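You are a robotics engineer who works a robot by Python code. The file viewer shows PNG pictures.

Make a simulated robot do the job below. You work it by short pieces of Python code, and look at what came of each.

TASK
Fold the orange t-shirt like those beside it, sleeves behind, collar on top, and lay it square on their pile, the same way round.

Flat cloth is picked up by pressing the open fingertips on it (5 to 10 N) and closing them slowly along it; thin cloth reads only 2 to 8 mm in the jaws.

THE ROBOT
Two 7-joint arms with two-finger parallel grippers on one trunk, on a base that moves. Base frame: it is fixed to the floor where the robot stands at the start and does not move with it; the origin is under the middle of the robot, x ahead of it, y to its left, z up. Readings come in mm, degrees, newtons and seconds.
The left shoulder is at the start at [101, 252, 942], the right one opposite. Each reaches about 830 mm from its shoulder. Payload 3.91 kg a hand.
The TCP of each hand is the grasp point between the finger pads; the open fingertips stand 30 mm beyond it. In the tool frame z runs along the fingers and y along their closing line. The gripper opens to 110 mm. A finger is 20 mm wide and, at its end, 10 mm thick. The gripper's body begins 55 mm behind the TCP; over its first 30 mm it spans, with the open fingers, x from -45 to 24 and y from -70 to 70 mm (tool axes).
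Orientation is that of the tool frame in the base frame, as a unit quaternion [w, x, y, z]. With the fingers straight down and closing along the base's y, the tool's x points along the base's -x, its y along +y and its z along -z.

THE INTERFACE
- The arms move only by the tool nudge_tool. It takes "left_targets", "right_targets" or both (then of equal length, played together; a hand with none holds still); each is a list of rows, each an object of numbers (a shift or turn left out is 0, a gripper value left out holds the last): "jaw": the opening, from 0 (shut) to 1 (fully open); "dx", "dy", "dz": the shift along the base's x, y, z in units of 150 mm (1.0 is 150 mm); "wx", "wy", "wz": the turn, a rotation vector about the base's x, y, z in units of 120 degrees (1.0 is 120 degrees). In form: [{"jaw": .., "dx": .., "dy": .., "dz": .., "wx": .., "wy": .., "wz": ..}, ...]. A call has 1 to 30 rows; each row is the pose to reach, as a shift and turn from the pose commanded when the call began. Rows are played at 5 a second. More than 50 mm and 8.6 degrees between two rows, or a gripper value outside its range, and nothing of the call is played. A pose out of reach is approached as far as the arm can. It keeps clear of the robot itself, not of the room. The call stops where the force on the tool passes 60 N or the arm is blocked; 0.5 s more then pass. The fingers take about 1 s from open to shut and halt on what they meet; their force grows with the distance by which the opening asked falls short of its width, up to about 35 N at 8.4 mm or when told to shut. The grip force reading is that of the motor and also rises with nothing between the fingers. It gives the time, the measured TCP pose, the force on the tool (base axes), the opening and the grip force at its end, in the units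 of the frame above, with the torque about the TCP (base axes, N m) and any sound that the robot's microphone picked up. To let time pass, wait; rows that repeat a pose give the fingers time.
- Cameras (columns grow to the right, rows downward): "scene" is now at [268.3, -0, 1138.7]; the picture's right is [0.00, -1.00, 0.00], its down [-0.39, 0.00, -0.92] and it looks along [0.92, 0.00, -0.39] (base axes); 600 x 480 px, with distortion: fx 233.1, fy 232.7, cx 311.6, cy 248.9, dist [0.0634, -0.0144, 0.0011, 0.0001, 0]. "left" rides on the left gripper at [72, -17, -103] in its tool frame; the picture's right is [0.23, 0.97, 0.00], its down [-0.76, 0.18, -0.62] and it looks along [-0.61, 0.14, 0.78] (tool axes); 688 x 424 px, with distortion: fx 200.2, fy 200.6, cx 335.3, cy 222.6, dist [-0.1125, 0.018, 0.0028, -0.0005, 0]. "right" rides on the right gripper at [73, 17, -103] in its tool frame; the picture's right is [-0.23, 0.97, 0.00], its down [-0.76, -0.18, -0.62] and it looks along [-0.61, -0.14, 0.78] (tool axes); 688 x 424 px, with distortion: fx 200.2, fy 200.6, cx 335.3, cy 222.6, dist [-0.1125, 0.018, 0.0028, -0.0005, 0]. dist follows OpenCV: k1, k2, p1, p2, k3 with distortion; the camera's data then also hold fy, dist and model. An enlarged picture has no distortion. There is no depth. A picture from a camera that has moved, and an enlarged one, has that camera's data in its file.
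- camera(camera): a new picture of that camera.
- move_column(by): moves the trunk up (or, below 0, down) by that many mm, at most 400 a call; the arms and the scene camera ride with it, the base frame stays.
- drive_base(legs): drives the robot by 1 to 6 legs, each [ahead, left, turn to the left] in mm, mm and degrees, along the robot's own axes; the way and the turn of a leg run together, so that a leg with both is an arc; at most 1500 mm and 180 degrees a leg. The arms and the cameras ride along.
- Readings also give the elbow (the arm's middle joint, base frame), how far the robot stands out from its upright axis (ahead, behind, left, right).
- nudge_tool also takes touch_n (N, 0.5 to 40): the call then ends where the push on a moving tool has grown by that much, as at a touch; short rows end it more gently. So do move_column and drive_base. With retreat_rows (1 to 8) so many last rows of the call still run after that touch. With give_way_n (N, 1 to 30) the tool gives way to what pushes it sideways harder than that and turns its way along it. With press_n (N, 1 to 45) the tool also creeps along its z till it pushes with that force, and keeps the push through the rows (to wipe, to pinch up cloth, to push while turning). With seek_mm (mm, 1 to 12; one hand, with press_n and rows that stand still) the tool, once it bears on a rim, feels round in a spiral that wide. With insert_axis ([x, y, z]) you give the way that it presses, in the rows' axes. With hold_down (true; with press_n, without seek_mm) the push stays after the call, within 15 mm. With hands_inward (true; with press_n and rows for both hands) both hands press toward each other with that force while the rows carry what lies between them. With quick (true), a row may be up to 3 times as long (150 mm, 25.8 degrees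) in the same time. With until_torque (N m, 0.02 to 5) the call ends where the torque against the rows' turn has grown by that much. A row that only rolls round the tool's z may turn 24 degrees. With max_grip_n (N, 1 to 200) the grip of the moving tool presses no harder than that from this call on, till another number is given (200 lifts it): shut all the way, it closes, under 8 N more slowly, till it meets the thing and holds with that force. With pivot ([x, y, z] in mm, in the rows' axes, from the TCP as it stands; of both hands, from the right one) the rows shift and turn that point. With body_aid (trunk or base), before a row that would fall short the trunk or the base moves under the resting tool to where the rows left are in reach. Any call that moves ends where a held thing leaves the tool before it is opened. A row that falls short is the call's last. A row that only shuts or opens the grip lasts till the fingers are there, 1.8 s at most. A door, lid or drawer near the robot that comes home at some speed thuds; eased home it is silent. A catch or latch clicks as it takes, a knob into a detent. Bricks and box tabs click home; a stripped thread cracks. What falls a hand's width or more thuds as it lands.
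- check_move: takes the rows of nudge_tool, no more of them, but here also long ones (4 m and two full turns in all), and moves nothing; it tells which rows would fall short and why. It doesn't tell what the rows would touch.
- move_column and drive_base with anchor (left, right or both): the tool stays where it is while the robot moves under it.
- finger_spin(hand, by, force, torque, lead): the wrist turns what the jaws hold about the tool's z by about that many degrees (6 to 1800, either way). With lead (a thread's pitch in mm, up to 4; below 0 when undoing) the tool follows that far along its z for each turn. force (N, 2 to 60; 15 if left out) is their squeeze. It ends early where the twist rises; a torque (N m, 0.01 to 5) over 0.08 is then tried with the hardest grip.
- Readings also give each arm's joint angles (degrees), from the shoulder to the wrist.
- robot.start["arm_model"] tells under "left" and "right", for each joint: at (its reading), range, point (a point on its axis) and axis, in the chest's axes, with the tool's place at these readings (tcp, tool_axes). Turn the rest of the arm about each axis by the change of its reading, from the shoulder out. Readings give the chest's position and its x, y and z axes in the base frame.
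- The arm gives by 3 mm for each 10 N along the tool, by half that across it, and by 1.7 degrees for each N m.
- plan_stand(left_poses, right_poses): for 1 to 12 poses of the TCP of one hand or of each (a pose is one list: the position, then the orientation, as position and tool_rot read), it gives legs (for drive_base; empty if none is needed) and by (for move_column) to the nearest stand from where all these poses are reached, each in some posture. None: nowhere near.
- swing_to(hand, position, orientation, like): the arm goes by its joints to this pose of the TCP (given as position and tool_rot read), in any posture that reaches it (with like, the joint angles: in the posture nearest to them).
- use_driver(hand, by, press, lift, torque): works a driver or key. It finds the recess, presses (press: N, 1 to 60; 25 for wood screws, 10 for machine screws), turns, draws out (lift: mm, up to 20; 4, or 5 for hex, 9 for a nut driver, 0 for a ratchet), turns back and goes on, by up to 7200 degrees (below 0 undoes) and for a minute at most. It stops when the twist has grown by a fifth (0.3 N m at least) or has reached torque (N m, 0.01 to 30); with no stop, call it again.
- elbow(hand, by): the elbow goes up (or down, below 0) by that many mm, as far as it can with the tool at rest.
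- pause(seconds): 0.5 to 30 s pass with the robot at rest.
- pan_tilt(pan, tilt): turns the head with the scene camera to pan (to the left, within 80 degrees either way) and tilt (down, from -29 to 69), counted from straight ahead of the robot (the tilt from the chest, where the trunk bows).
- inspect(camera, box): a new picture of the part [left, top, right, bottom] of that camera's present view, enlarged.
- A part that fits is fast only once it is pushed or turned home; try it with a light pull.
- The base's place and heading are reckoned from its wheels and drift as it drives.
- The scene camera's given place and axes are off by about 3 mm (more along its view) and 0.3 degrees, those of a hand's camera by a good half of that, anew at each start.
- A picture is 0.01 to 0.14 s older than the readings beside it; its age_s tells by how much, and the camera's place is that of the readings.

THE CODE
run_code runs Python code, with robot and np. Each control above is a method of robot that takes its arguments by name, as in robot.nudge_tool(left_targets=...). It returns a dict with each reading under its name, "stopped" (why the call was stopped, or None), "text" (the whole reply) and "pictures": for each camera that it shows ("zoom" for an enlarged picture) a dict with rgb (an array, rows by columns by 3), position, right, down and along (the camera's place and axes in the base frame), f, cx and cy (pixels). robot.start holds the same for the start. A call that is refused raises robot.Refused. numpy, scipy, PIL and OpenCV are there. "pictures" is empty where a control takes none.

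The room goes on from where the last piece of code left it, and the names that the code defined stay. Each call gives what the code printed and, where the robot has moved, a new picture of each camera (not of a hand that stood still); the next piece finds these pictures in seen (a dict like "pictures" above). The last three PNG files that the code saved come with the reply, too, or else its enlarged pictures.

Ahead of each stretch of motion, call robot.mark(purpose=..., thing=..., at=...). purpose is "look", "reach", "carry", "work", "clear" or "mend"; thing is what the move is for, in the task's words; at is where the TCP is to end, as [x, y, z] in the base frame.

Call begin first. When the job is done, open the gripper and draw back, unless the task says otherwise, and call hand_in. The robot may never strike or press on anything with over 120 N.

Request:
begin()

```text
The code runs in /workdir/runs/start0.
time: 0.0
left_position: [408.2, 140.9, 1058.9]
left_tool_rot: [-0.004, 0.001, 1.0, -0.001]
left_wrist_force: [0.0, 0.0, 0.0]
left_ft_torque: [0.0, 0.0, 0.0]
left_width: 109.8
left_grasp_force: 0.0
left_joint angles: [165.6, 33.6, -79.6, 102.1, 129.4, -110.9, 79.0]
left_elbow: [333.0, 412.0, 1122.2]
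right_position: [393.4, -182.9, 1072.3]
right_tool_rot: [-0.003, 0.004, 1.0, 0.001]
right_wrist_force: [0.0, 0.0, 0.0]
right_ft_torque: [0.0, 0.0, 0.0]
right_width: 109.8
right_grasp_force: 0.0
right_joint angles: [166.5, 39.8, -77.1, 104.5, -48.8, 114.9, -101.8]
right_elbow: [313.9, -442.1, 1114.9]
trunk travel left (down, up): [-201.0, 313.0]
robot x, y, heading: [3.3, -3.2, -0.0]
stands out: [450.0, 320.0, 480.0, 510.0]
chest position: [85.3, -0.1, 954.5]
chest axes: [[0.7784, 0.0, -0.6278], [0.0, 1.0, 0.0], [0.6278, 0.0, 0.7784]]
head pan, tilt: [0.0, 22.9]
at 0 s; pictures: scene, right, left
```

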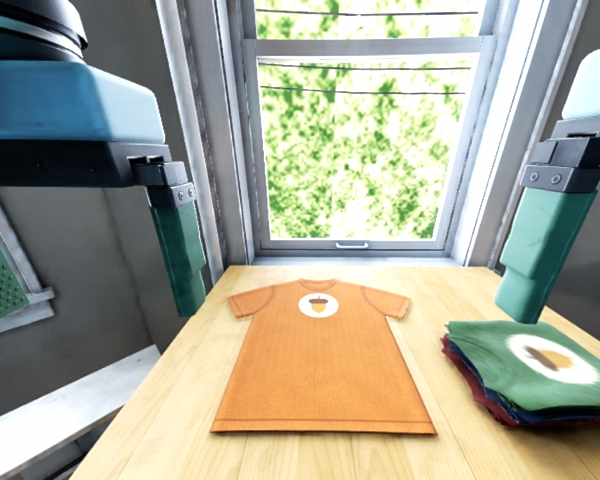

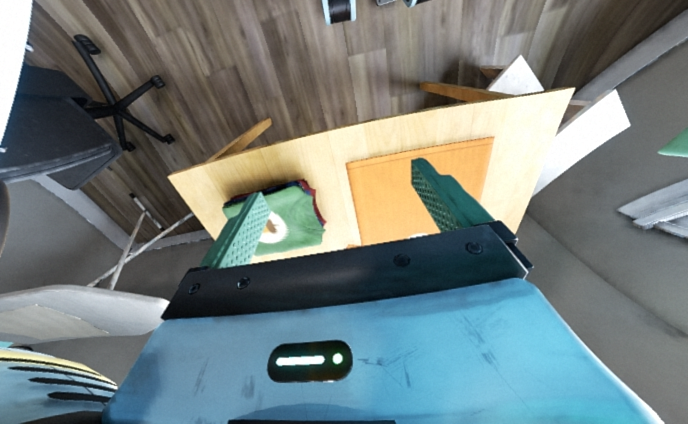

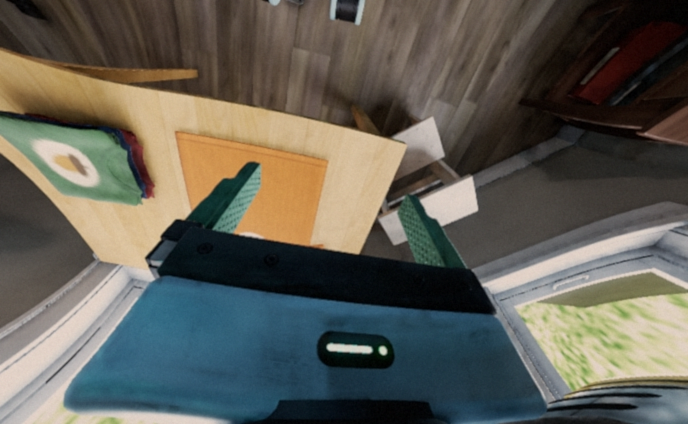

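```python
import pickle
print(robot.start.keys())
for k,v in robot.start['pictures'].items():
    print(k,{a:(b if a!='rgb' else b.shape) for a,b in v.items()})
print(robot.start['arm_model'])
r=robot.inspect(camera='scene',box=[190,260,460,450])
z1=r['pictures']['zoom']
print({a:(b if a!='rgb' else b.shape) for a,b in z1.items()})
r=robot.inspect(camera='scene',box=[420,300,600,450])
z2=r['pictures']['zoom']
r=robot.inspect(camera='right',box=[200,160,350,280])
z3=r['pictures']['zoom']
```

```text
dict_keys(['stopped', 'text', 'time', 'left_position', 'left_tool_rot', 'left_wrist_force', 'left_ft_torque', 'left_width', 'left_grasp_force', 'left_joint angles', 'left_elbow', 'right_position', 'right_tool_rot', 'right_wrist_force', 'right_ft_torque', 'right_width', 'right_grasp_force', 'right_joint angles', 'right_elbow', 'trunk travel left (down, up)', 'robot x, y, heading', 'stands out', 'chest position', 'chest axes', 'head pan, tilt', 'pictures', 'arm_model'])
scene {'position': array([ 268.3,   -0. , 1138.7]), 'right': array([ 0., -1.,  0.]), 'down': array([-0.3898,  0.    , -0.9209]), 'along': array([ 0.9209,  0.    , -0.3898]), 'f': 233.1, 'cx': 311.6, 'cy': 248.9, 'fy': 232.7, 'dist': array([ 0.0634, -0.0144,  0.0011,  0.0001,  0.    ]), 'model': 'radial', 'age_s': 0.021, 'rgb': (480, 600, 3)}
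right {'position': array([ 322.2, -166.6, 1175.7]), 'right': array([2.336e-01, 9.724e-01, 1.000e-04]), 'down': array([ 0.764 , -0.1835,  0.6186]), 'along': array([ 0.6015, -0.1444, -0.7856]), 'f': 200.2, 'cx': 335.3, 'cy': 222.6, 'fy': 200.6, 'dist': array([-0.1125,  0.018 ,  0.0028, -0.0005,  0.    ]), 'model': 'radial', 'age_s': 0.039, 'rgb': (424, 688, 3)}
left {'position': array([ 336.5,  125.2, 1163.1]), 'right': array([-0.2265,  0.974 ,  0.001 ]), 'down': array([0.7676, 0.178 , 0.6157]), 'along': array([ 0.5995,  0.1402, -0.788 ]), 'f': 200.2, 'cx': 335.3, 'cy': 222.6, 'fy': 200.6, 'dist': array([-0.1125,  0.018 ,  0.0028, -0.0005,  0.    ]), 'model': 'radial', 'age_s': 0.025, 'rgb': (424, 688, 3)}
{'left': {'at': [165.63, 33.61, -79.55, 102.1, 129.37, -110.87, 78.98], 'range': [[-66.0, 170.0], [-23.0, 147.0], [-147.0, 147.0], [2.0, 144.0], [-164.0, 164.0], [-115.0, 115.0], [-172.0, 172.0]], 'point': [[20.0, 182.0, 0.0], [20.0, 252.0, 0.0], [40.6, 307.3, 80.5], [87.6, 411.7, 285.7], [85.2, 332.6, 351.3], [67.9, 141.1, 432.9], [102.0, 141.0, 389.8]], 'axis': [[0.0, -1.0, 0.0], [-0.9687, 0.0, 0.2482], [-0.2067, -0.5536, -0.8067], [0.9776, -0.151, -0.1468], [0.083, 0.9169, -0.3905], [-0.7697, -0.1899, -0.6094], [-0.621, 0.0015, 0.7838]], 'slides': [False, False, False, False, False, False, False], 'tcp': [185.9, 140.8, 284.0], 'tool_axes': [[-0.7838, 0.0012, -0.621], [0.0019, 1.0, -0.0004], [0.621, -0.0015, -0.7838]]}, 'right': {'at': [166.47, 39.76, -77.09, 104.54, -48.78, 114.93, -101.76], 'range': [[-66.0, 170.0], [-23.0, 147.0], [-147.0, 147.0], [2.0, 144.0], [-164.0, 164.0], [-115.0, 115.0], [-172.0, 172.0]], 'point': [[20.0, -182.0, 0.0], [20.0, -252.0, 0.0], [38.0, -315.8, 74.6], [77.7, -442.4, 268.5], [71.2, -368.2, 339.4], [47.3, -183.1, 433.3], [81.6, -183.1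, 390.3]], 'axis': [[0.0, -1.0, 0.0], [0.9722, 0.0, -0.234], [0.1799, -0.6395, 0.7474], [-0.9811, -0.1718, 0.0891], [-0.1143, 0.8859, 0.4496], [-0.764, 0.2109, -0.6098], [0.624, 0.0012, -0.7814]], 'slides': [False, False, False, False, False, False, False], 'tcp': [165.9, -182.9, 284.8], 'tool_axes': [[-0.7814, 0.0073, -0.624], [0.0049, 1.0, 0.0055], [0.624, 0.0012, -0.7814]]}}
{'position': array([ 268.3,   -0. , 1138.7]), 'right': array([ 0., -1.,  0.]), 'down': array([-0.3898,  0.    , -0.9209]), 'along': array([ 0.9209,  0.    , -0.3898]), 'f': 528.1, 'cx': 271.1, 'cy': 7.6, 'age_s': 0.021, 'rgb': (479, 600, 3)}
at 0 s; pictures: 002_zoom.png, 003_zoom.png, 004_zoom.png
```

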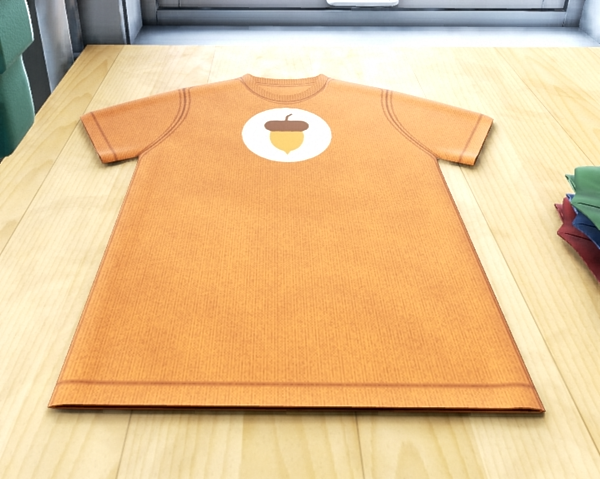

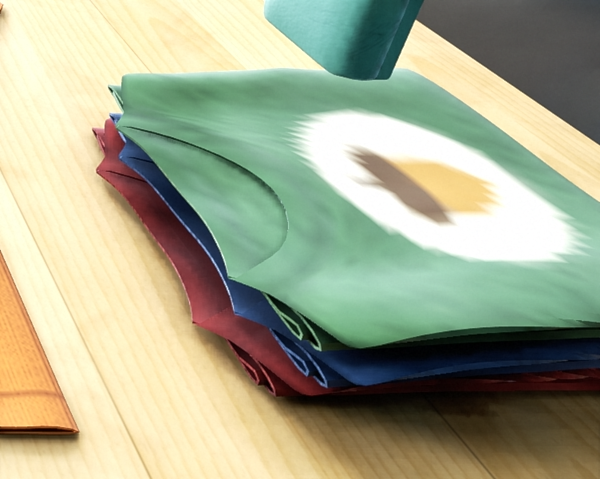

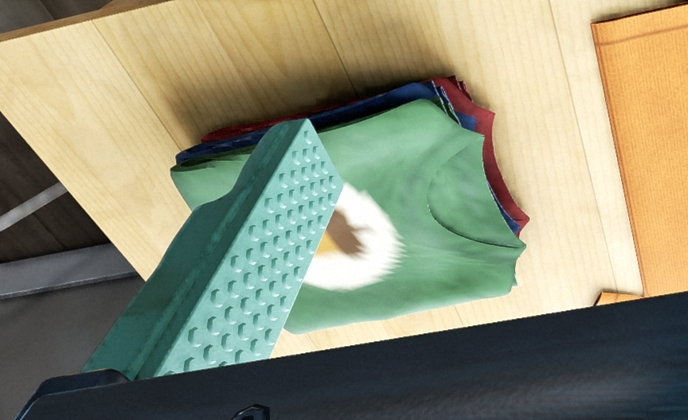

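```python
import cv2
from PIL import Image
def ray(p,u,v):
    if 'dist' in p and p.get('dist') is not None:
        K=np.array([[p['f'],0,p['cx']],[0,p.get('fy',p['f']),p['cy']],[0,0,1]])
        xy=cv2.undistortPointsIter(np.array([[[u,v]]],float),K,np.array(p['dist']),None,None,(3,100,1e-9))[0,0]
    else:
        xy=[(u-p['cx'])/p['f'],(v-p['cy'])/p['f']]
    d=xy[0]*np.array(p['right'])+xy[1]*np.array(p['down'])+np.array(p['along'])
    return np.array(p['position']),d/np.linalg.norm(d)
def onz(p,u,v,z):
    o,d=ray(p,u,v); return o+d*(z-o[2])/d[2]
def tri(*obs):
    A=np.zeros((3,3));b=np.zeros(3);R=[]
    for p,u,v in obs:
        o,d=ray(p,u,v);M=np.eye(3)-np.outer(d,d);A+=M;b+=M@o;R.append((o,M))
    x=np.linalg.solve(A,b)
    return x.round(1),[round(np.linalg.norm(M@(x-o)),1) for o,M in R]
def proj(p,X):
    X=np.asarray(X,float);D=X-np.array(p['position'])
    x=D@np.array(p['right']);y=D@np.array(p['down']);z=D@np.array(p['along'])
    x=x/z;y=y/z
    if p.get('dist') is not None:
        k1,k2,p1,p2,k3=p['dist'];r2=x*x+y*y;s=1+k1*r2+k2*r2*r2+k3*r2**3
        x,y=x*s+2*p1*x*y+p2*(r2+2*x*x),y*s+p1*(r2+2*y*y)+2*p2*x*y
    return x*p['f']+p['cx'],y*p.get('fy',p['f'])+p['cy']
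def ortho(p,z,x0,x1,y0,y1,s=1.0,name=None,grid=50):
    xs=np.arange(x1,x0,-1/s);ys=np.arange(y1,y0,-1/s)
    Y,X=np.meshgrid(ys,xs)
    u,v=proj(p,np.stack([X,Y,np.full_like(X,z)],-1))
    im=cv2.remap(np.ascontiguousarray(p['rgb']),u.astype('f4'),v.astype('f4'),cv2.INTER_CUBIC)
    if grid:
        ov=im.copy()
        for x in range(int(np.ceil(x0/grid))*grid,int(x1),grid):
            r_=int(round((x1-x)*s));cv2.line(ov,(0,r_),(im.shape[1],r_),(0,0,255),1)
        for y in range(int(np.ceil(y0/grid))*grid,int(y1),grid):
            c=int(round((y1-y)*s));cv2.line(ov,(c,0),(c,im.shape[0]),(0,0,255),1)
        im=cv2.addWeighted(ov,.3,im,.7,0)
        for x in range(int(np.ceil(x0/grid))*grid,int(x1),grid):
            cv2.putText(im,str(x),(0,int((x1-x)*s)),0,.4,(0,0,0),1)
        for y in range(int(np.ceil(y0/grid))*grid,int(y1),grid):
            cv2.putText(im,str(y),(int((y1-y)*s),12),0,.4,(0,0,0),1)
    if name: Image.fromarray(im).save(name)
    return im
z4=robot.inspect(camera='right',box=[330,110,590,260])['pictures']['zoom']
z5=robot.inspect(camera='left',box=[160,110,420,260])['pictures']['zoom']
z6=robot.inspect(camera='left',box=[0,100,170,215])['pictures']['zoom']
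```

```text
at 0 s; pictures: 005_zoom.png, 006_zoom.png, 007_zoom.png
```

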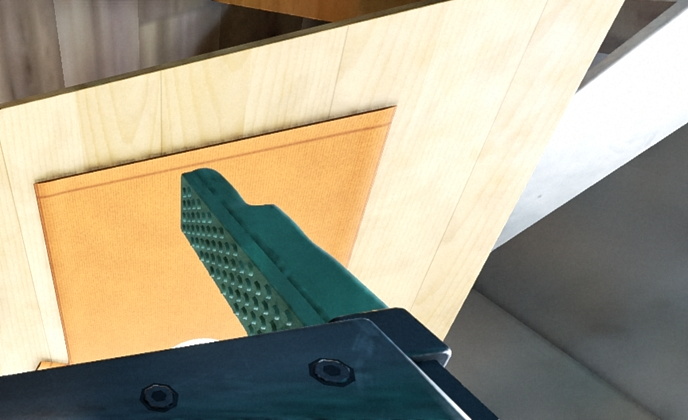

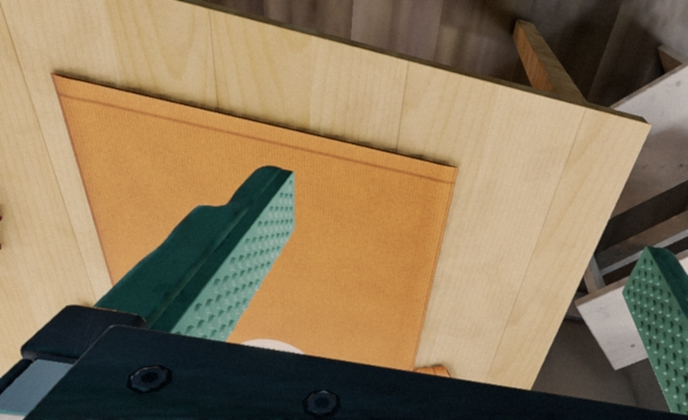

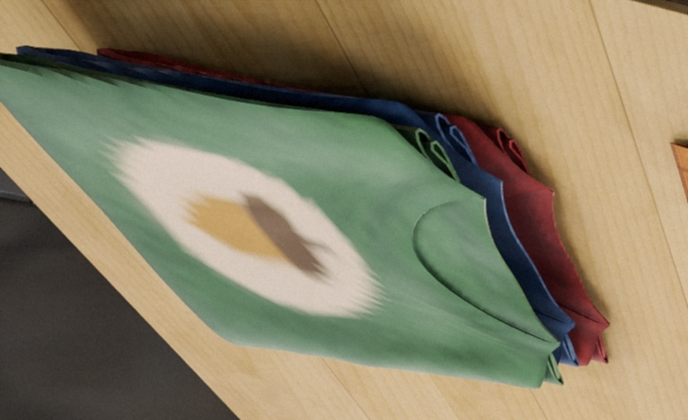

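```python
print('hemL',tri((z1,48,407),(z4,396,106),(z5,458,167)))
print('hemR',tri((z1,545,410),(z4,35,183),(z5,52,73)))
print('green collar near',tri((z2,229,277),(z3,484,135),(z6,485,198)))
print('green collar far',tri((z2,117,125),(z3,526,246),(z6,560,344)))
print('green shoulder far',tri((z2,123,75),(z3,511,292),(z6,540,388)))
print('red collar near',tri((z2,193,322),(z3,495,112),(z6,554,191)))
print('red collar far',tri((z2,97,170),(z3,529,218),(z6,609,324)))
print('green fold far',tri((z2,410,70),(z3,293,333),(z6,225,340)))
S=robot.start['pictures']
print('table corner near left',tri((S['right'],575,88),(z5,650,124)))
```

```text
hemL (array([492.2, 148. , 752. ]), [np.float64(2.6), np.float64(3.1), np.float64(2.4)])
hemR (array([ 490.4, -183.5,  749. ]), [np.float64(1.6), np.float64(0.5), np.float64(1.3)])
green collar near (array([ 531.7, -267.5,  794.7]), [np.float64(2.0), np.float64(0.3), np.float64(1.7)])
green collar far (array([ 631.7, -265.4,  795.2]), [np.float64(2.7), np.float64(0.3), np.float64(2.5)])
green shoulder far (array([ 670. , -287.8,  801.3]), [np.float64(2.6), np.float64(0.2), np.float64(2.5)])
red collar near (array([ 538.2, -265. ,  753.2]), [np.float64(1.9), np.float64(0.4), np.float64(1.5)])
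red collar far (array([ 637.8, -265.9,  752.9]), [np.float64(2.4), np.float64(0.4), np.float64(2.2)])
green fold far (array([ 673. , -477. ,  802.6]), [np.float64(2.6), np.float64(1.0), np.float64(2.0)])
table corner near left (array([419.4, 293.2, 758. ]), [np.float64(2.6), np.float64(2.6)])
at 0 s; pictures: none, as the robot has not moved
```

```python
ortho(z1,750,400,1050,-330,300,1.4,'o1.png')
ortho(z6,798,430,760,-560,-200,2,'o2.png')
ortho(z3,798,430,760,-560,-200,2,'o3.png')
pts={'hemL':(48,407),'hemR':(545,410),'pitL':(139,155),'pitR':(437,158),'cuffL_lo':(103,164),'cuffL_hi':(81,117),'cuffR_lo':(473,165),'cuffR_hi':(494,119),'shL':(186,88),'shR':(386,89),'colL':(246,74),'colR':(323,75),'colfront':(286,102),'logoT':(287,108),'logoB':(287,162),'logoL':(242,135),'logoR':(332,135)}
for k,(u,v) in pts.items(): print(k,onz(z1,u,v,750).round(0))
sc=S['scene']
for uv in [(229,266),(488,267),(70,479),(590,335)]: print(onz(sc,*uv,748).round(0))
for uv in [(168,176),(575,88)]: print(onz(S['right'],*uv,748).round(0))
```

```text
hemL [492. 151. 750.]
hemR [ 490. -185.  750.]
pitL [756. 150. 750.]
pitR [ 751. -187.  750.]
cuffL_lo [741. 187. 750.]
cuffL_hi [831. 241. 750.]
cuffR_lo [ 739. -224.  750.]
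cuffR_hi [ 826. -281.  750.]
shL [900. 118. 750.]
shR [ 898. -159.  750.]
colL [939.  37. 750.]
colR [936. -75. 750.]
colfront [865. -20. 750.]
logoT [851. -21. 750.]
logoB [744. -18. 750.]
logoL [794.  35. 750.]
logoR [794. -73. 750.]
[1032.  301.  748.]
[1028. -625.  748.]
[445. 306. 748.]
[ 701. -620.  748.]
[ 409. -613.  748.]
[424. 305. 748.]
at 0 s; pictures: o1.png, o2.png, o3.png
```

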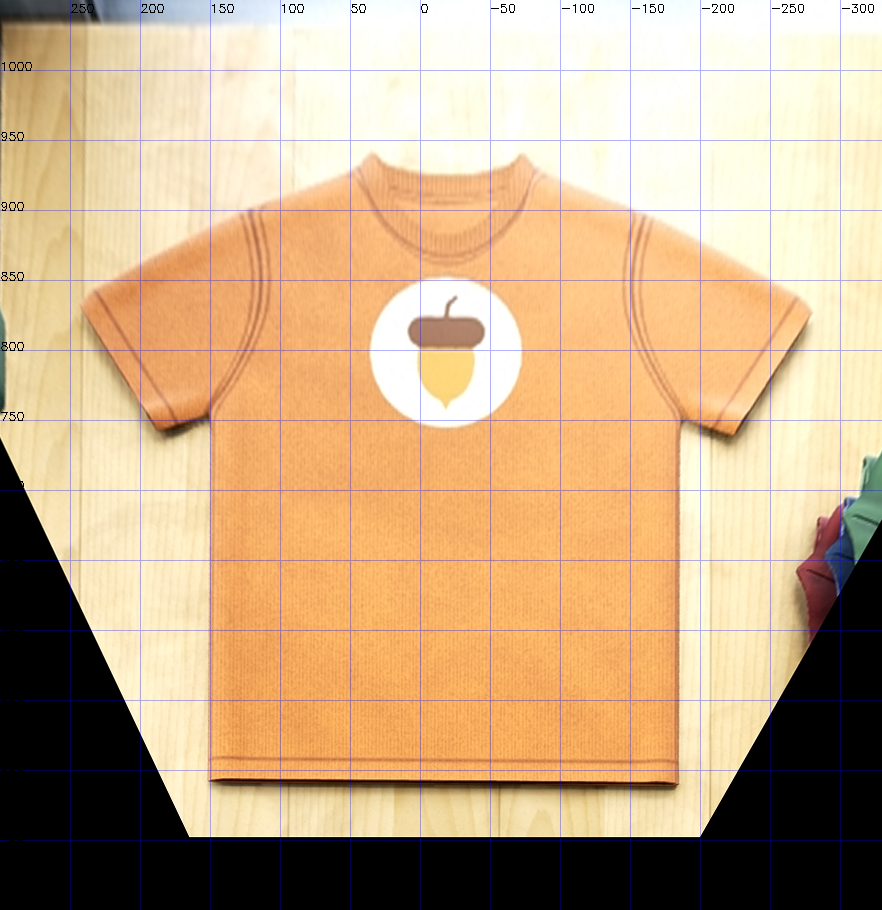

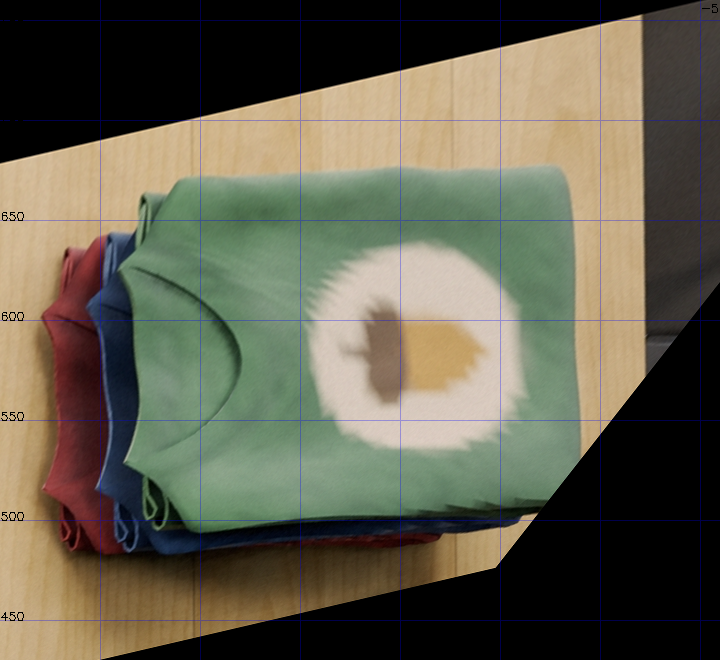

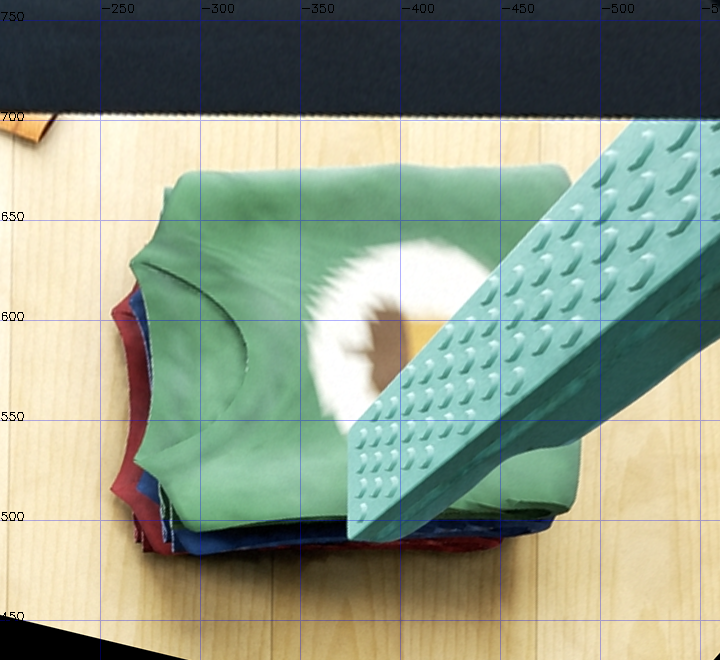

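```python
a=robot.inspect(camera='right',box=[180,0,560,190])['pictures']['zoom']
b=robot.inspect(camera='left',box=[120,0,500,230])['pictures']['zoom']
for n,uv in [('legL foot',(420,86)),('legR foot',(268,122)),('wheel',(340,20)),('wheel2',(400,3))]: print(n,onz(S['right'],*uv,0).round(0))
for n,uv in [('legL foot',(354,108)),('legR foot',(196,74)),('wheel',(346,22))]: print(n,onz(S['left'],*uv,0).round(0))
print('legL top',tri((S['right'],488,93),(S['left'],372,132)))
for uv in [(0,107),(200,62),(440,2)]: print('edge',onz(z4,*uv,748).round(0))
for uv in [(190,3),(400,58),(650,124)]: print('edge',onz(z5,*uv,748).round(0))
from scipy.spatial.transform import Rotation as Rot
def q2R(q): return Rot.from_quat([q[1],q[2],q[3],q[0]])
def R2q(R):
    x,y,z,w=R.as_quat(); return [float(w),float(x),float(y),float(z)]
DOWN=q2R([0,0,1,0])
def ori(yaw=0,rx=0,ry=0):
    return Rot.from_euler('y',ry,degrees=True)*Rot.from_euler('x',rx,degrees=True)*Rot.from_euler('z',yaw,degrees=True)*DOWN
for ry in (0,-20):
    r=robot.plan_stand(left_poses=[[508,120,778]+R2q(ori())],right_poses=[[830,203,778]+R2q(ori(ry=ry))])
    print(r['text'] if r else r)
```

```text
legL foot [456. 248.   0.]
legR foot [ 446. -579.    0.]
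wheel [105. -92.   0.]
wheel2 [ 99. 178.   0.]
legL foot [456. 255.   0.]
legR foot [ 449. -569.    0.]
wheel [108. 123.   0.]
legL top (array([449.9, 267. , 531.3]), [np.float64(3.3), np.float64(3.3)])
edge [ 414. -200.  748.]
edge [419. -24. 748.]
edge [421. 162. 748.]
edge [416. -70. 748.]
edge [417.  85. 748.]
edge [419. 297. 748.]
legs: [[225.0, 0.0, 0.0], [0.0, 0.0, 30.0]]
by: 0.0
legs: [[150.0, 75.0, 0.0], [0.0, 0.0, 30.0]]
by: 0.0
at 0 s; pictures: scene, 008_zoom.png, 009_zoom.png
```

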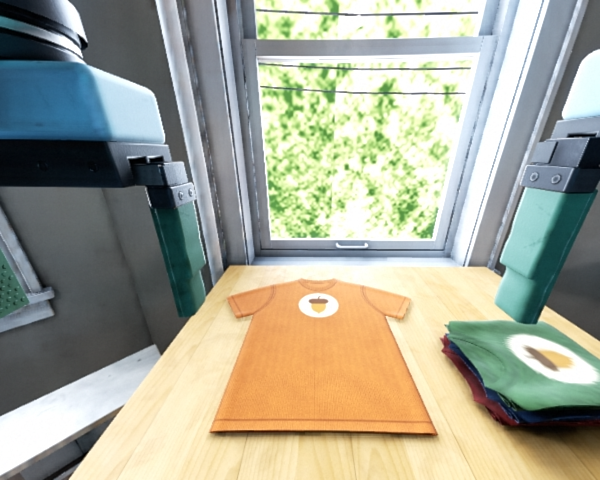

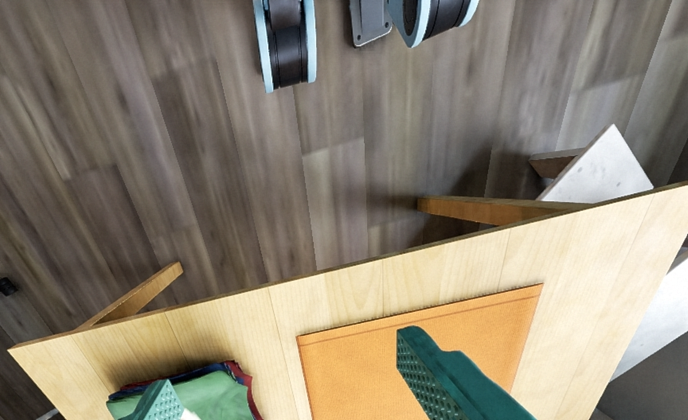

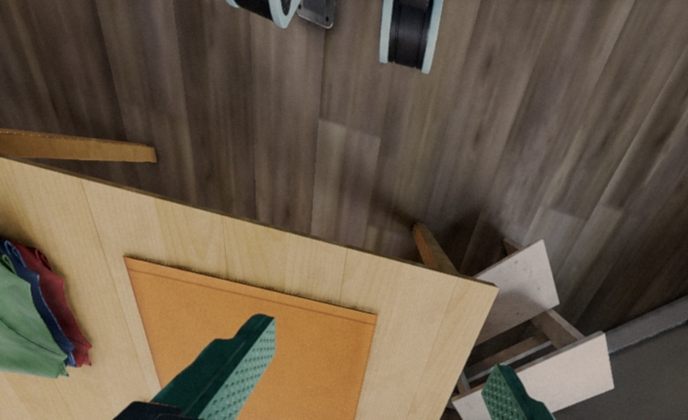

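```python
from scipy.optimize import least_squares
from scipy.spatial.transform import Slerp
AM=robot.start['arm_model']
def fk(h,q):
    m=AM[h];R=np.eye(3);t=np.zeros(3);pts=[]
    for i in range(7):
        p=np.array(m['point'][i]);pts.append(R@p+t)
        Ri=Rot.from_rotvec(np.radians(q[i]-m['at'][i])*np.array(m['axis'][i])/np.linalg.norm(m['axis'][i])).as_matrix()
        t=t+R@(p-Ri@p);R=R@Ri
    return R@np.array(m['tcp'])+t,R@np.array(m['tool_axes']).T,pts
last=robot.start
C0=np.array(last['chest axes']).T;c0=np.array(last['chest position'])
for h in('left','right'):
    p,R,pts=fk(h,last[h+'_joint angles']);print(C0@p+c0,(C0@R).round(2),[(C0@x+c0).round(0) for x in pts])
def cur(h): return np.array(last[h+'_position'],float),q2R(last[h+'_tool_rot'])
def row(p0,R0,p,R,j=None):
    d=(np.array(p,float)-p0)/150;w=np.degrees((R*R0.inv()).as_rotvec())/120
    o=dict(dx=float(d[0]),dy=float(d[1]),dz=float(d[2]),wx=float(w[0]),wy=float(w[1]),wz=float(w[2]))
    if j is not None:o['jaw']=float(np.clip(j/110,0,1))
    return o
def chk(L,Rr,base=(0,0,0),dz=0):
    # poses in the world, tested as if the robot stood at base
    bx,by,bh=last['robot x, y, heading'];kw={}
    for h,W in(('left',L),('right',Rr)):
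        if not W: continue
        p0,R0=cur(h);rows=[]
        for i,(p,R) in enumerate(W):
            b=base[i] if isinstance(base,list) else base
            T=Rot.from_euler('z',bh-b[2],degrees=True)
            pp=T.apply(np.array(p,float)-[b[0],b[1],dz])+[bx,by,0]
            rows.append(row(p0,R0,pp,T*R))
        kw[h+'_targets']=rows
    r=robot.check_move(**kw);return r
r=chk([([508,120,850],ori()),([508,120,778],ori())],[([820,203,850],ori(ry=-20)),([820,203,778],ori(ry=-20))],base=(170,75,30))
print(r)
```

```text
[ 408.33988982  140.79047548 1058.4726119 ] [[-1.    0.   -0.01]
 [ 0.    1.   -0.  ]
 [ 0.01 -0.   -1.  ]] [array([101., 182., 942.]), array([101., 252., 942.]), array([167., 307., 992.]), array([ 333.,  412., 1122.]), array([ 372.,  332., 1174.]), array([ 410.,  141., 1248.]), array([ 410.,  141., 1193.])]
[ 393.42303585 -183.15954436 1072.29740352] [[-1.    0.01 -0.  ]
 [ 0.01  1.    0.  ]
 [ 0.    0.   -1.  ]] [array([ 101., -182.,  942.]), array([ 101., -252.,  942.]), array([ 162., -316.,  989.]), array([ 314., -443., 1115.]), array([ 354., -369., 1174.]), array([ 394., -184., 1262.]), array([ 394., -184., 1207.])]
{'stopped': None, 'text': "left hand would fall short: row 1, 2 (row 1: the arm would meet the robot's body; short by 63.0 mm and 6.0 degrees; another posture of the arm reaches the last pose; with body_aid the robot looks for a place from which the rows are in reach)", 'left hand would fall short': "row 1, 2 (row 1: the arm would meet the robot's body; short by 63.0 mm and 6.0 degrees; another posture of the arm reaches the last pose; with body_aid the robot looks for a place from which the rows are in reach)", 'pictures': {}}
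at 0 s; pictures: scene
```

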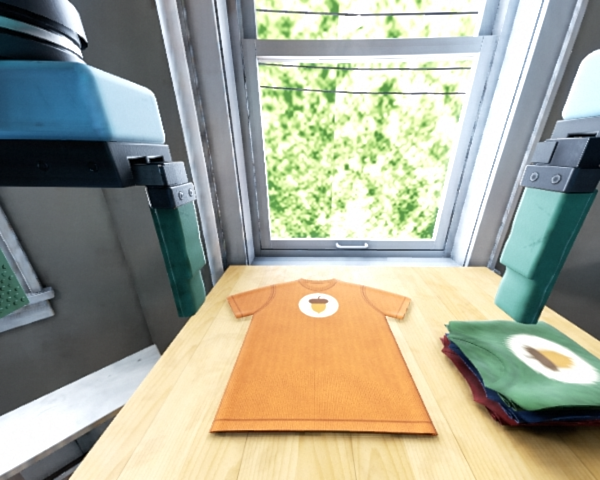

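```python
def txt(r): return r['text'][:420]
for base in [(100,-20,25),(120,-60,30),(150,-100,35),(130,-20,20),(110,20,20),(130,-130,40)]:
  for ry in(-15,-25):
    r=chk([([508,120,850],ori()),([508,120,778],ori())],[([815,203,850],ori(ry=ry)),([820,203,778],ori(ry=ry))],base=base)
    print(base,ry,txt(r))
def ik(h,p,R,q0,base=(0,0,0),C=None,c=None):
    T=Rot.from_euler('z',base[2],degrees=True).as_matrix()
    Cw=T@(C0 if C is None else C);cw=T@((c0-[3.3,-3.2,0]) if c is None else c)+[base[0],base[1],0]
    pc=Cw.T@(np.array(p)-cw);Rc=Cw.T@R.as_matrix();rg=np.array(AM[h]['range']);q0=np.clip(q0,rg[:,0]+1.1,rg[:,1]-1.1)
    def f(q):
        a,B,_=fk(h,q)
        return np.r_[a-pc,300*Rot.from_matrix(B@Rc.T).as_rotvec(),0.02*(q-q0)]
    s=least_squares(f,q0,bounds=(rg[:,0]+1,rg[:,1]-1))
    return s.x,np.linalg.norm(s.fun[:6]),[Cw@x+cw for x in fk(h,s.x)[2]]
for h,seq in(('left',[([508,120,778],ori(),(120,-60,30)),([680,180,1000],ori(-45,ry=-20),(130,0,15)),([850,230,1160],ori(-90,ry=-50),(140,40,0)),([650,230,1000],ori(-90,ry=-30),(140,40,0)),([480,230,820],ori(-90),(100,40,0))]),
             ('right',[([820,203,778],ori(ry=-20),(120,-60,30)),([850,50,1050],ori(-45,ry=-35),(130,0,15)),([850,-90,1245],ori(-90,ry=-50),(140,40,0)),([650,-90,1080],ori(-90,ry=-30),(140,40,0)),([450,-90,900],ori(-90),(100,40,0))])):
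    q=np.array(last[h+'_joint angles'])
    for p,R,b in seq:
        q,e,pts=ik(h,p,R,q,b);print(h,p,q.round(0),round(e,1),pts[3].round(0))
```

```text
(100, -20, 25) -15 every row is in reach
(100, -20, 25) -25 every row is in reach
(120, -60, 30) -15 every row is in reach
(120, -60, 30) -25 every row is in reach
(150, -100, 35) -15 every row is in reach
(150, -100, 35) -25 every row is in reach
(130, -20, 20) -15 every row is in reach
(130, -20, 20) -25 every row is in reach
(110, 20, 20) -15 every row is in reach
(110, 20, 20) -25 every row is in reach
(130, -130, 40) -15 every row is in reach
(130, -130, 40) -25 every row is in reach
left [508, 120, 778] [139.   8. -96. 104.  99. -83.  66.] 0.0 [355. 386. 999.]
left [680, 180, 1000] [155.  16. -86.  82.  98. -92.   8.] 0.0 [ 425.  407. 1091.]
left [850, 230, 1160] [165.  23. -91.  61.  82. -79. -51.] 0.0 [ 494.  397. 1131.]
left [650, 230, 1000] [167.  45. -94. 115.  96. -89. -20.] 0.0 [ 440.  509. 1099.]
left [480, 230, 820] [ 154.   50. -103.  136.  106.  -83.   -7.] 0.0 [ 415.  531. 1037.]
right [820, 203, 778] [ 138.    8. -108.   50.  -92.   77. -107.] 0.0 [624. -75. 984.]
right [850, 50, 1050] [ 162.   14. -101.   59.  -91.   86.  -77.] 0.0 [ 573. -193. 1116.]
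right [850, -90, 1245] [ 169.   -4.  -73.   15. -110.   85.  -72.] 0.2 [ 485. -159. 1162.]
right [650, -90, 1080] [162.  32. -77. 101. -84. 104. -20.] 0.0 [ 483. -359. 1112.]
right [450, -90, 900] [152.  39. -82. 132. -62.  94.   5.] 0.0 [ 451. -396. 1054.]
at 0 s; pictures: scene
```

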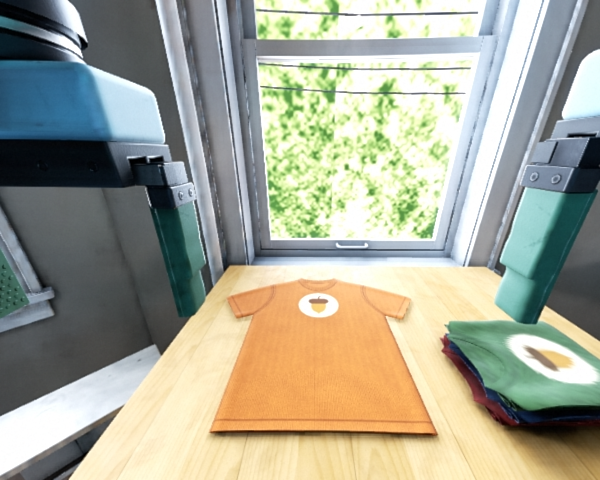

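```python
def tcp(tip,R): return np.array(tip,float)-30*R.apply([0,0,1])
def P(tip,R): return (tcp(tip,R),R)
def seq1(ryh=-55,xh=885):
    L=[P([508,120,820],ori()),P([508,120,750],ori()),P([650,200,950],ori(-45,ry=-25)),P([xh,233,1150],ori(-90,ry=ryh)),P([680,233,970],ori(-90,ry=-35)),P([477,233,770],ori(-90,ry=-20)),P([525,233,757],ori(-90)),P([724,233,800],ori(-90)),P([724,233,750],ori(-90))]
    Rr=[P([825,203,820],ori(ry=-20)),P([830,203,750],ori(ry=-20)),P([878,30,1034],ori(-45,ry=-35)),P([xh,-89,1234],ori(-90,ry=ryh)),P([680,-89,1054],ori(-90,ry=-35)),P([430,-89,840],ori(-90,ry=-20)),P([610,-89,757],ori(-90)),P([810,-89,800],ori(-90)),P([810,-89,750],ori(-90))]
    return L,Rr
for base in [(130,0,20),(140,30,15),(150,50,12),(150,70,10),(160,90,5),(160,110,0),(130,60,10)]:
    print(base,chk(*seq1(),base=base)['text'][:700]);print()
```

```text
(130, 0, 20) left hand would fall short: row 4 (row 4: the arm would meet the robot's body; short by 34.0 mm and 6.0 degrees; another posture of the arm reaches the last pose; with body_aid the robot looks for a place from which the rows are in reach)
right hand would fall short: row 6, 7 (row 6: the arm would meet the robot's body; short by 142.0 mm and 8.0 degrees; another posture of the arm reaches the last pose; with body_aid the robot looks for a place from which the rows are in reach)

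(140, 30, 15) left hand would fall short: row 6 (row 6: joint 4 at its end (1 is at the shoulder); short by 16.0 mm and 1.0 degrees; another posture of the arm reaches the last pose; with body_aid the robot looks for a place from which the rows are in reach)
right hand would fall short: row 6, 7 (row 6: joint 4 at its end (1 is at the shoulder); short by 143.0 mm and 7.0 degrees; another posture of the arm reaches the last pose; with body_aid the robot looks for a place from which the rows are in reach)

(150, 50, 12) left hand would fall short: row 6, 7 (row 6: joint 4 at its end (1 is at the shoulder); short by 41.0 mm and 2.0 degrees; another posture of the arm reaches the last pose; with body_aid the robot looks for a place from which the rows are in reach)
right hand would fall short: row 6, 7 (row 6: joint 4 at its end (1 is at the shoulder); short by 147.0 mm and 7.0 degrees; another posture of the arm reaches the last pose; with body_aid the robot looks for a place from which the rows are in reach)

(150, 70, 10) left hand would fall short: row 6, 7 (row 6: joint 4 at its end (1 is at the shoulder); short by 45.0 mm and 2.0 degrees; another posture of the arm reaches the last pose; with body_aid the robot looks for a place from which the rows are in reach)
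right hand would fall short: row 6, 7 (row 6: joint 4 at its end (1 is at the shoulder); short by 147.0 mm and 7.0 degrees; another posture of the arm reaches the last pose; with body_aid the robot looks for a place from which the rows are in reach)

(160, 90, 5) left hand would fall short: row 6, 7 (row 6: joint 4 at its end (1 is at the shoulder); short by 79.0 mm and 4.0 degrees; another posture of the arm reaches the last pose; with body_aid the robot looks for a place from which the rows are in reach)
right hand would fall short: row 6, 7 (row 6: joint 4 at its end (1 is at the shoulder); short by 142.0 mm and 7.0 degrees; another posture of the arm reaches the last pose; with body_aid the robot looks for a place from which the rows are in reach)

(160, 110, 0) left hand would fall short: row 6, 7 (row 6: joint 4 at its end (1 is at the shoulder); short by 97.0 mm and 6.0 degrees; another posture of the arm reaches the last pose; with body_aid the robot looks for a place from which the rows are in reach)
right hand would fall short: row 1, 6, 7 (row 1: the arm would meet the robot's body; short by 6.0 mm and 0.0 degrees; another posture of the arm reaches the last pose; with body_aid the robot looks for a place from which the rows are in reach)

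(130, 60, 10) left hand would fall short: row 6 (row 6: joint 4 at its end (1 is at the shoulder); short by 21.0 mm and 1.0 degrees; another posture of the arm reaches the last pose; with body_aid the robot looks for a place from which the rows are in reach)
right hand would fall short: row 6, 7 (row 6: joint 4 at its end (1 is at the shoulder); short by 128.0 mm and 6.0 degrees; another posture of the arm reaches the last pose; with body_aid the robot looks for a place from which the rows are in reach)
at 0 s; pictures: scene
```

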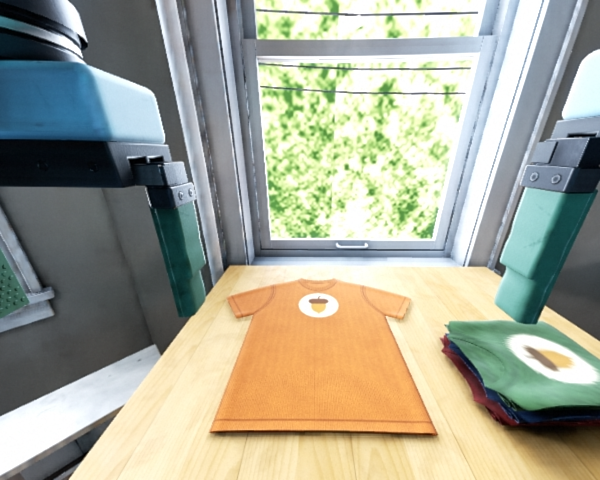

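```python
def seq1(ryh=-55,xh=885,xn=470,ryn=0,Y=233):
    L=[P([508,120,820],ori()),P([508,120,750],ori()),P([650,200,950],ori(-45,ry=-25)),P([xh,Y,1150],ori(-90,ry=ryh)),P([680,Y,970],ori(-90,ry=-20)),P([485,Y,775],ori(-90,ry=ryn)),P([525,Y,757],ori(-90)),P([724,Y,800],ori(-90)),P([724,Y,750],ori(-90))]
    Rr=[P([825,203,820],ori(ry=-20)),P([830,203,750],ori(ry=-20)),P([878,30,1034],ori(-45,ry=-35)),P([xh,Y-322,1234],ori(-90,ry=ryh)),P([680,Y-322,1054],ori(-90,ry=-20)),P([xn,Y-322,855],ori(-90,ry=ryn)),P([610,Y-322,757],ori(-90)),P([810,Y-322,800],ori(-90)),P([810,Y-322,750],ori(-90))]
    return L,Rr
import re
def short(r): return ' | '.join(x.split('; another')[0].split('; with')[0] for x in r['text'].split('\n'))
for base in [(140,30,15),(130,60,10),(120,60,12),(110,70,12),(120,100,8),(100,90,12)]:
  for ryn in(0,12):
    print(base,ryn,short(chk(*seq1(ryn=ryn),base=base)))
```

```text
(140, 30, 15) 0 right hand would fall short: row 6, 7 (row 6: joint 4 at its end (1 is at the shoulder); short by 25.0 mm and 2.0 degrees
(140, 30, 15) 12 every row is in reach
(130, 60, 10) 0 right hand would fall short: row 6 (row 6: joint 4 at its end (1 is at the shoulder); short by 4.0 mm and 0.0 degrees
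(130, 60, 10) 12 every row is in reach
(120, 60, 12) 0 right hand would fall short: row 6 (row 6: joint 4 at its end (1 is at the shoulder); short by 4.0 mm and 0.0 degrees
(120, 60, 12) 12 every row is in reach
(110, 70, 12) 0 left hand would fall short: row 4 (row 4: the arm is stretched; short by 21.0 mm and 4.0 degrees
(110, 70, 12) 12 left hand would fall short: row 4 (row 4: the arm is stretched; short by 21.0 mm and 4.0 degrees
(120, 100, 8) 0 every row is in reach
(120, 100, 8) 12 every row is in reach
(100, 90, 12) 0 left hand would fall short: row 4, 5 (row 4: the arm is stretched; short by 45.0 mm and 8.0 degrees
(100, 90, 12) 12 left hand would fall short: row 4, 5 (row 4: the arm is stretched; short by 45.0 mm and 8.0 degrees
at 0 s; pictures: scene
```

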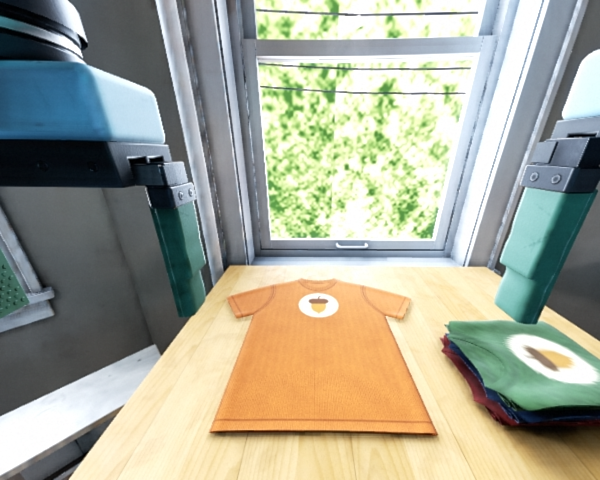

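```python
wl=[onz(S['left'],*uv,0).round(0) for uv in [(480,176),(520,152),(565,127)]]
print('left wall foot',wl)
if min(w[1] for w in wl)>750:
    robot.mark(purpose='look',thing='orange t-shirt',at=[float(x) for x in last['left_position']])
    r=robot.pan_tilt(pan=-12,tilt=50)
    robot.mark(purpose='reach',thing='orange t-shirt',at=[508,120,780])
    last=robot.drive_base(legs=[[124,95,8]])
    print(last['text'])
```

```text
left wall foot [array([ 621., 1177.,    0.]), array([ 398., 1346.,    0.]), array([ 177., 1528.,    0.])]
time: 3.0
left_position: [500.2, 299.8, 1059.0]
left_tool_rot: [-0.004, -0.07, 0.998, -0.001]
left_wrist_force: [-0.3, -0.1, 0.1]
left_ft_torque: [0.01, -0.05, 0.0]
left_width: 109.8
left_grasp_force: 0.1
left_joint angles: [165.6, 33.6, -79.6, 102.1, 129.4, -110.9, 79.0]
left_elbow: [388.0, 557.1, 1122.0]
right_position: [531.3, -22.8, 1072.1]
right_tool_rot: [-0.003, -0.067, 0.998, 0.001]
right_wrist_force: [0.0, -0.1, 0.1]
right_ft_torque: [0.0, 0.01, 0.01]
right_width: 109.8
right_grasp_force: 0.1
right_joint angles: [166.5, 39.8, -77.1, 104.5, -48.8, 114.9, -101.8]
right_elbow: [490.0, -291.0, 1115.0]
trunk travel left (down, up): [-201.0, 313.0]
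robot x, y, heading: [115.7, 104.6, 8.1]
stands out: [450.0, 320.0, 480.0, 510.0]
chest position: [200.7, 114.9, 954.6]
chest axes: [[0.7707, 0.1096, -0.6276], [-0.1408, 0.99, 0.0001], [0.6214, 0.0883, 0.7785]]
head pan, tilt: [-3.7, 31.4]
at 3 s; pictures: scene, right, left
```

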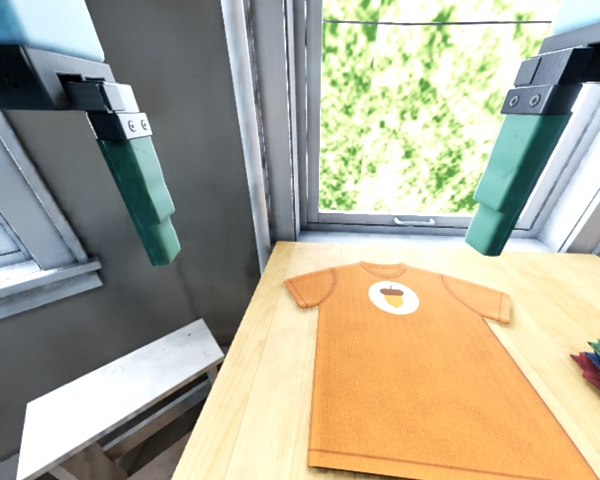

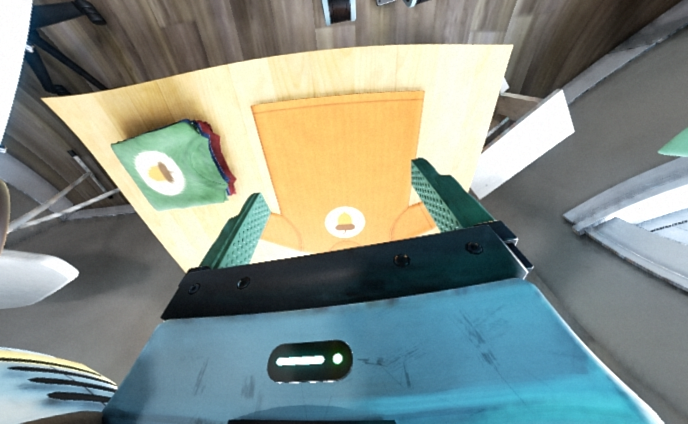

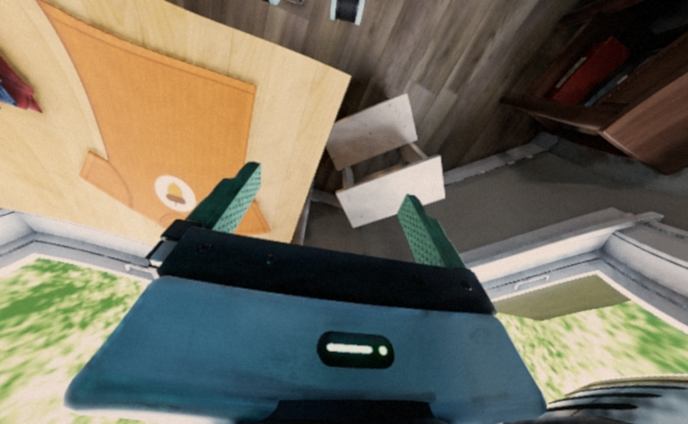

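```python
print(r['stopped']);print(r['text'][:300])
print({k:v for k,v in seen['scene'].items() if k!='rgb'})
s1=dict(seen)
a=robot.inspect(camera='scene',box=[270,240,570,480])['pictures']['zoom']
b=robot.inspect(camera='right',box=[100,70,460,270])['pictures']['zoom']
ortho(a,750,440,1000,-330,320,1.3,'o1.png')
ortho(b,750,400,1000,-560,320,1.1,'o2.png')
ortho(seen['left'],750,400,1000,-330,320,1.3,'o3.png')
```

```text
None
time: 1.1
left_position: [408.2, 140.9, 1058.9]
left_tool_rot: [-0.004, 0.001, 1.0, -0.001]
left_wrist_force: [0.0, 0.3, -0.1]
left_ft_torque: [-0.05, 0.0, 0.0]
left_width: 109.8
left_grasp_force: 0.0
left_joint angles: [165.6, 33.6, -79.6, 102.1, 129.4, -110.9, 79.0]
left_elbow: [333.0, 412.0, 1122
{'position': array([ 379.6,  134.6, 1125.3]), 'right': array([ 7.670e-02, -9.971e-01, -1.000e-04]), 'down': array([-0.5187, -0.0398, -0.854 ]), 'along': array([ 0.8515,  0.0655, -0.5203]), 'f': 233.1, 'cx': 311.6, 'cy': 248.9, 'fy': 232.7, 'dist': array([ 0.0634, -0.0144,  0.0011,  0.0001,  0.    ]), 'model': 'radial', 'age_s': 0.038}
at 3 s; pictures: o1.png, o2.png, o3.png
```

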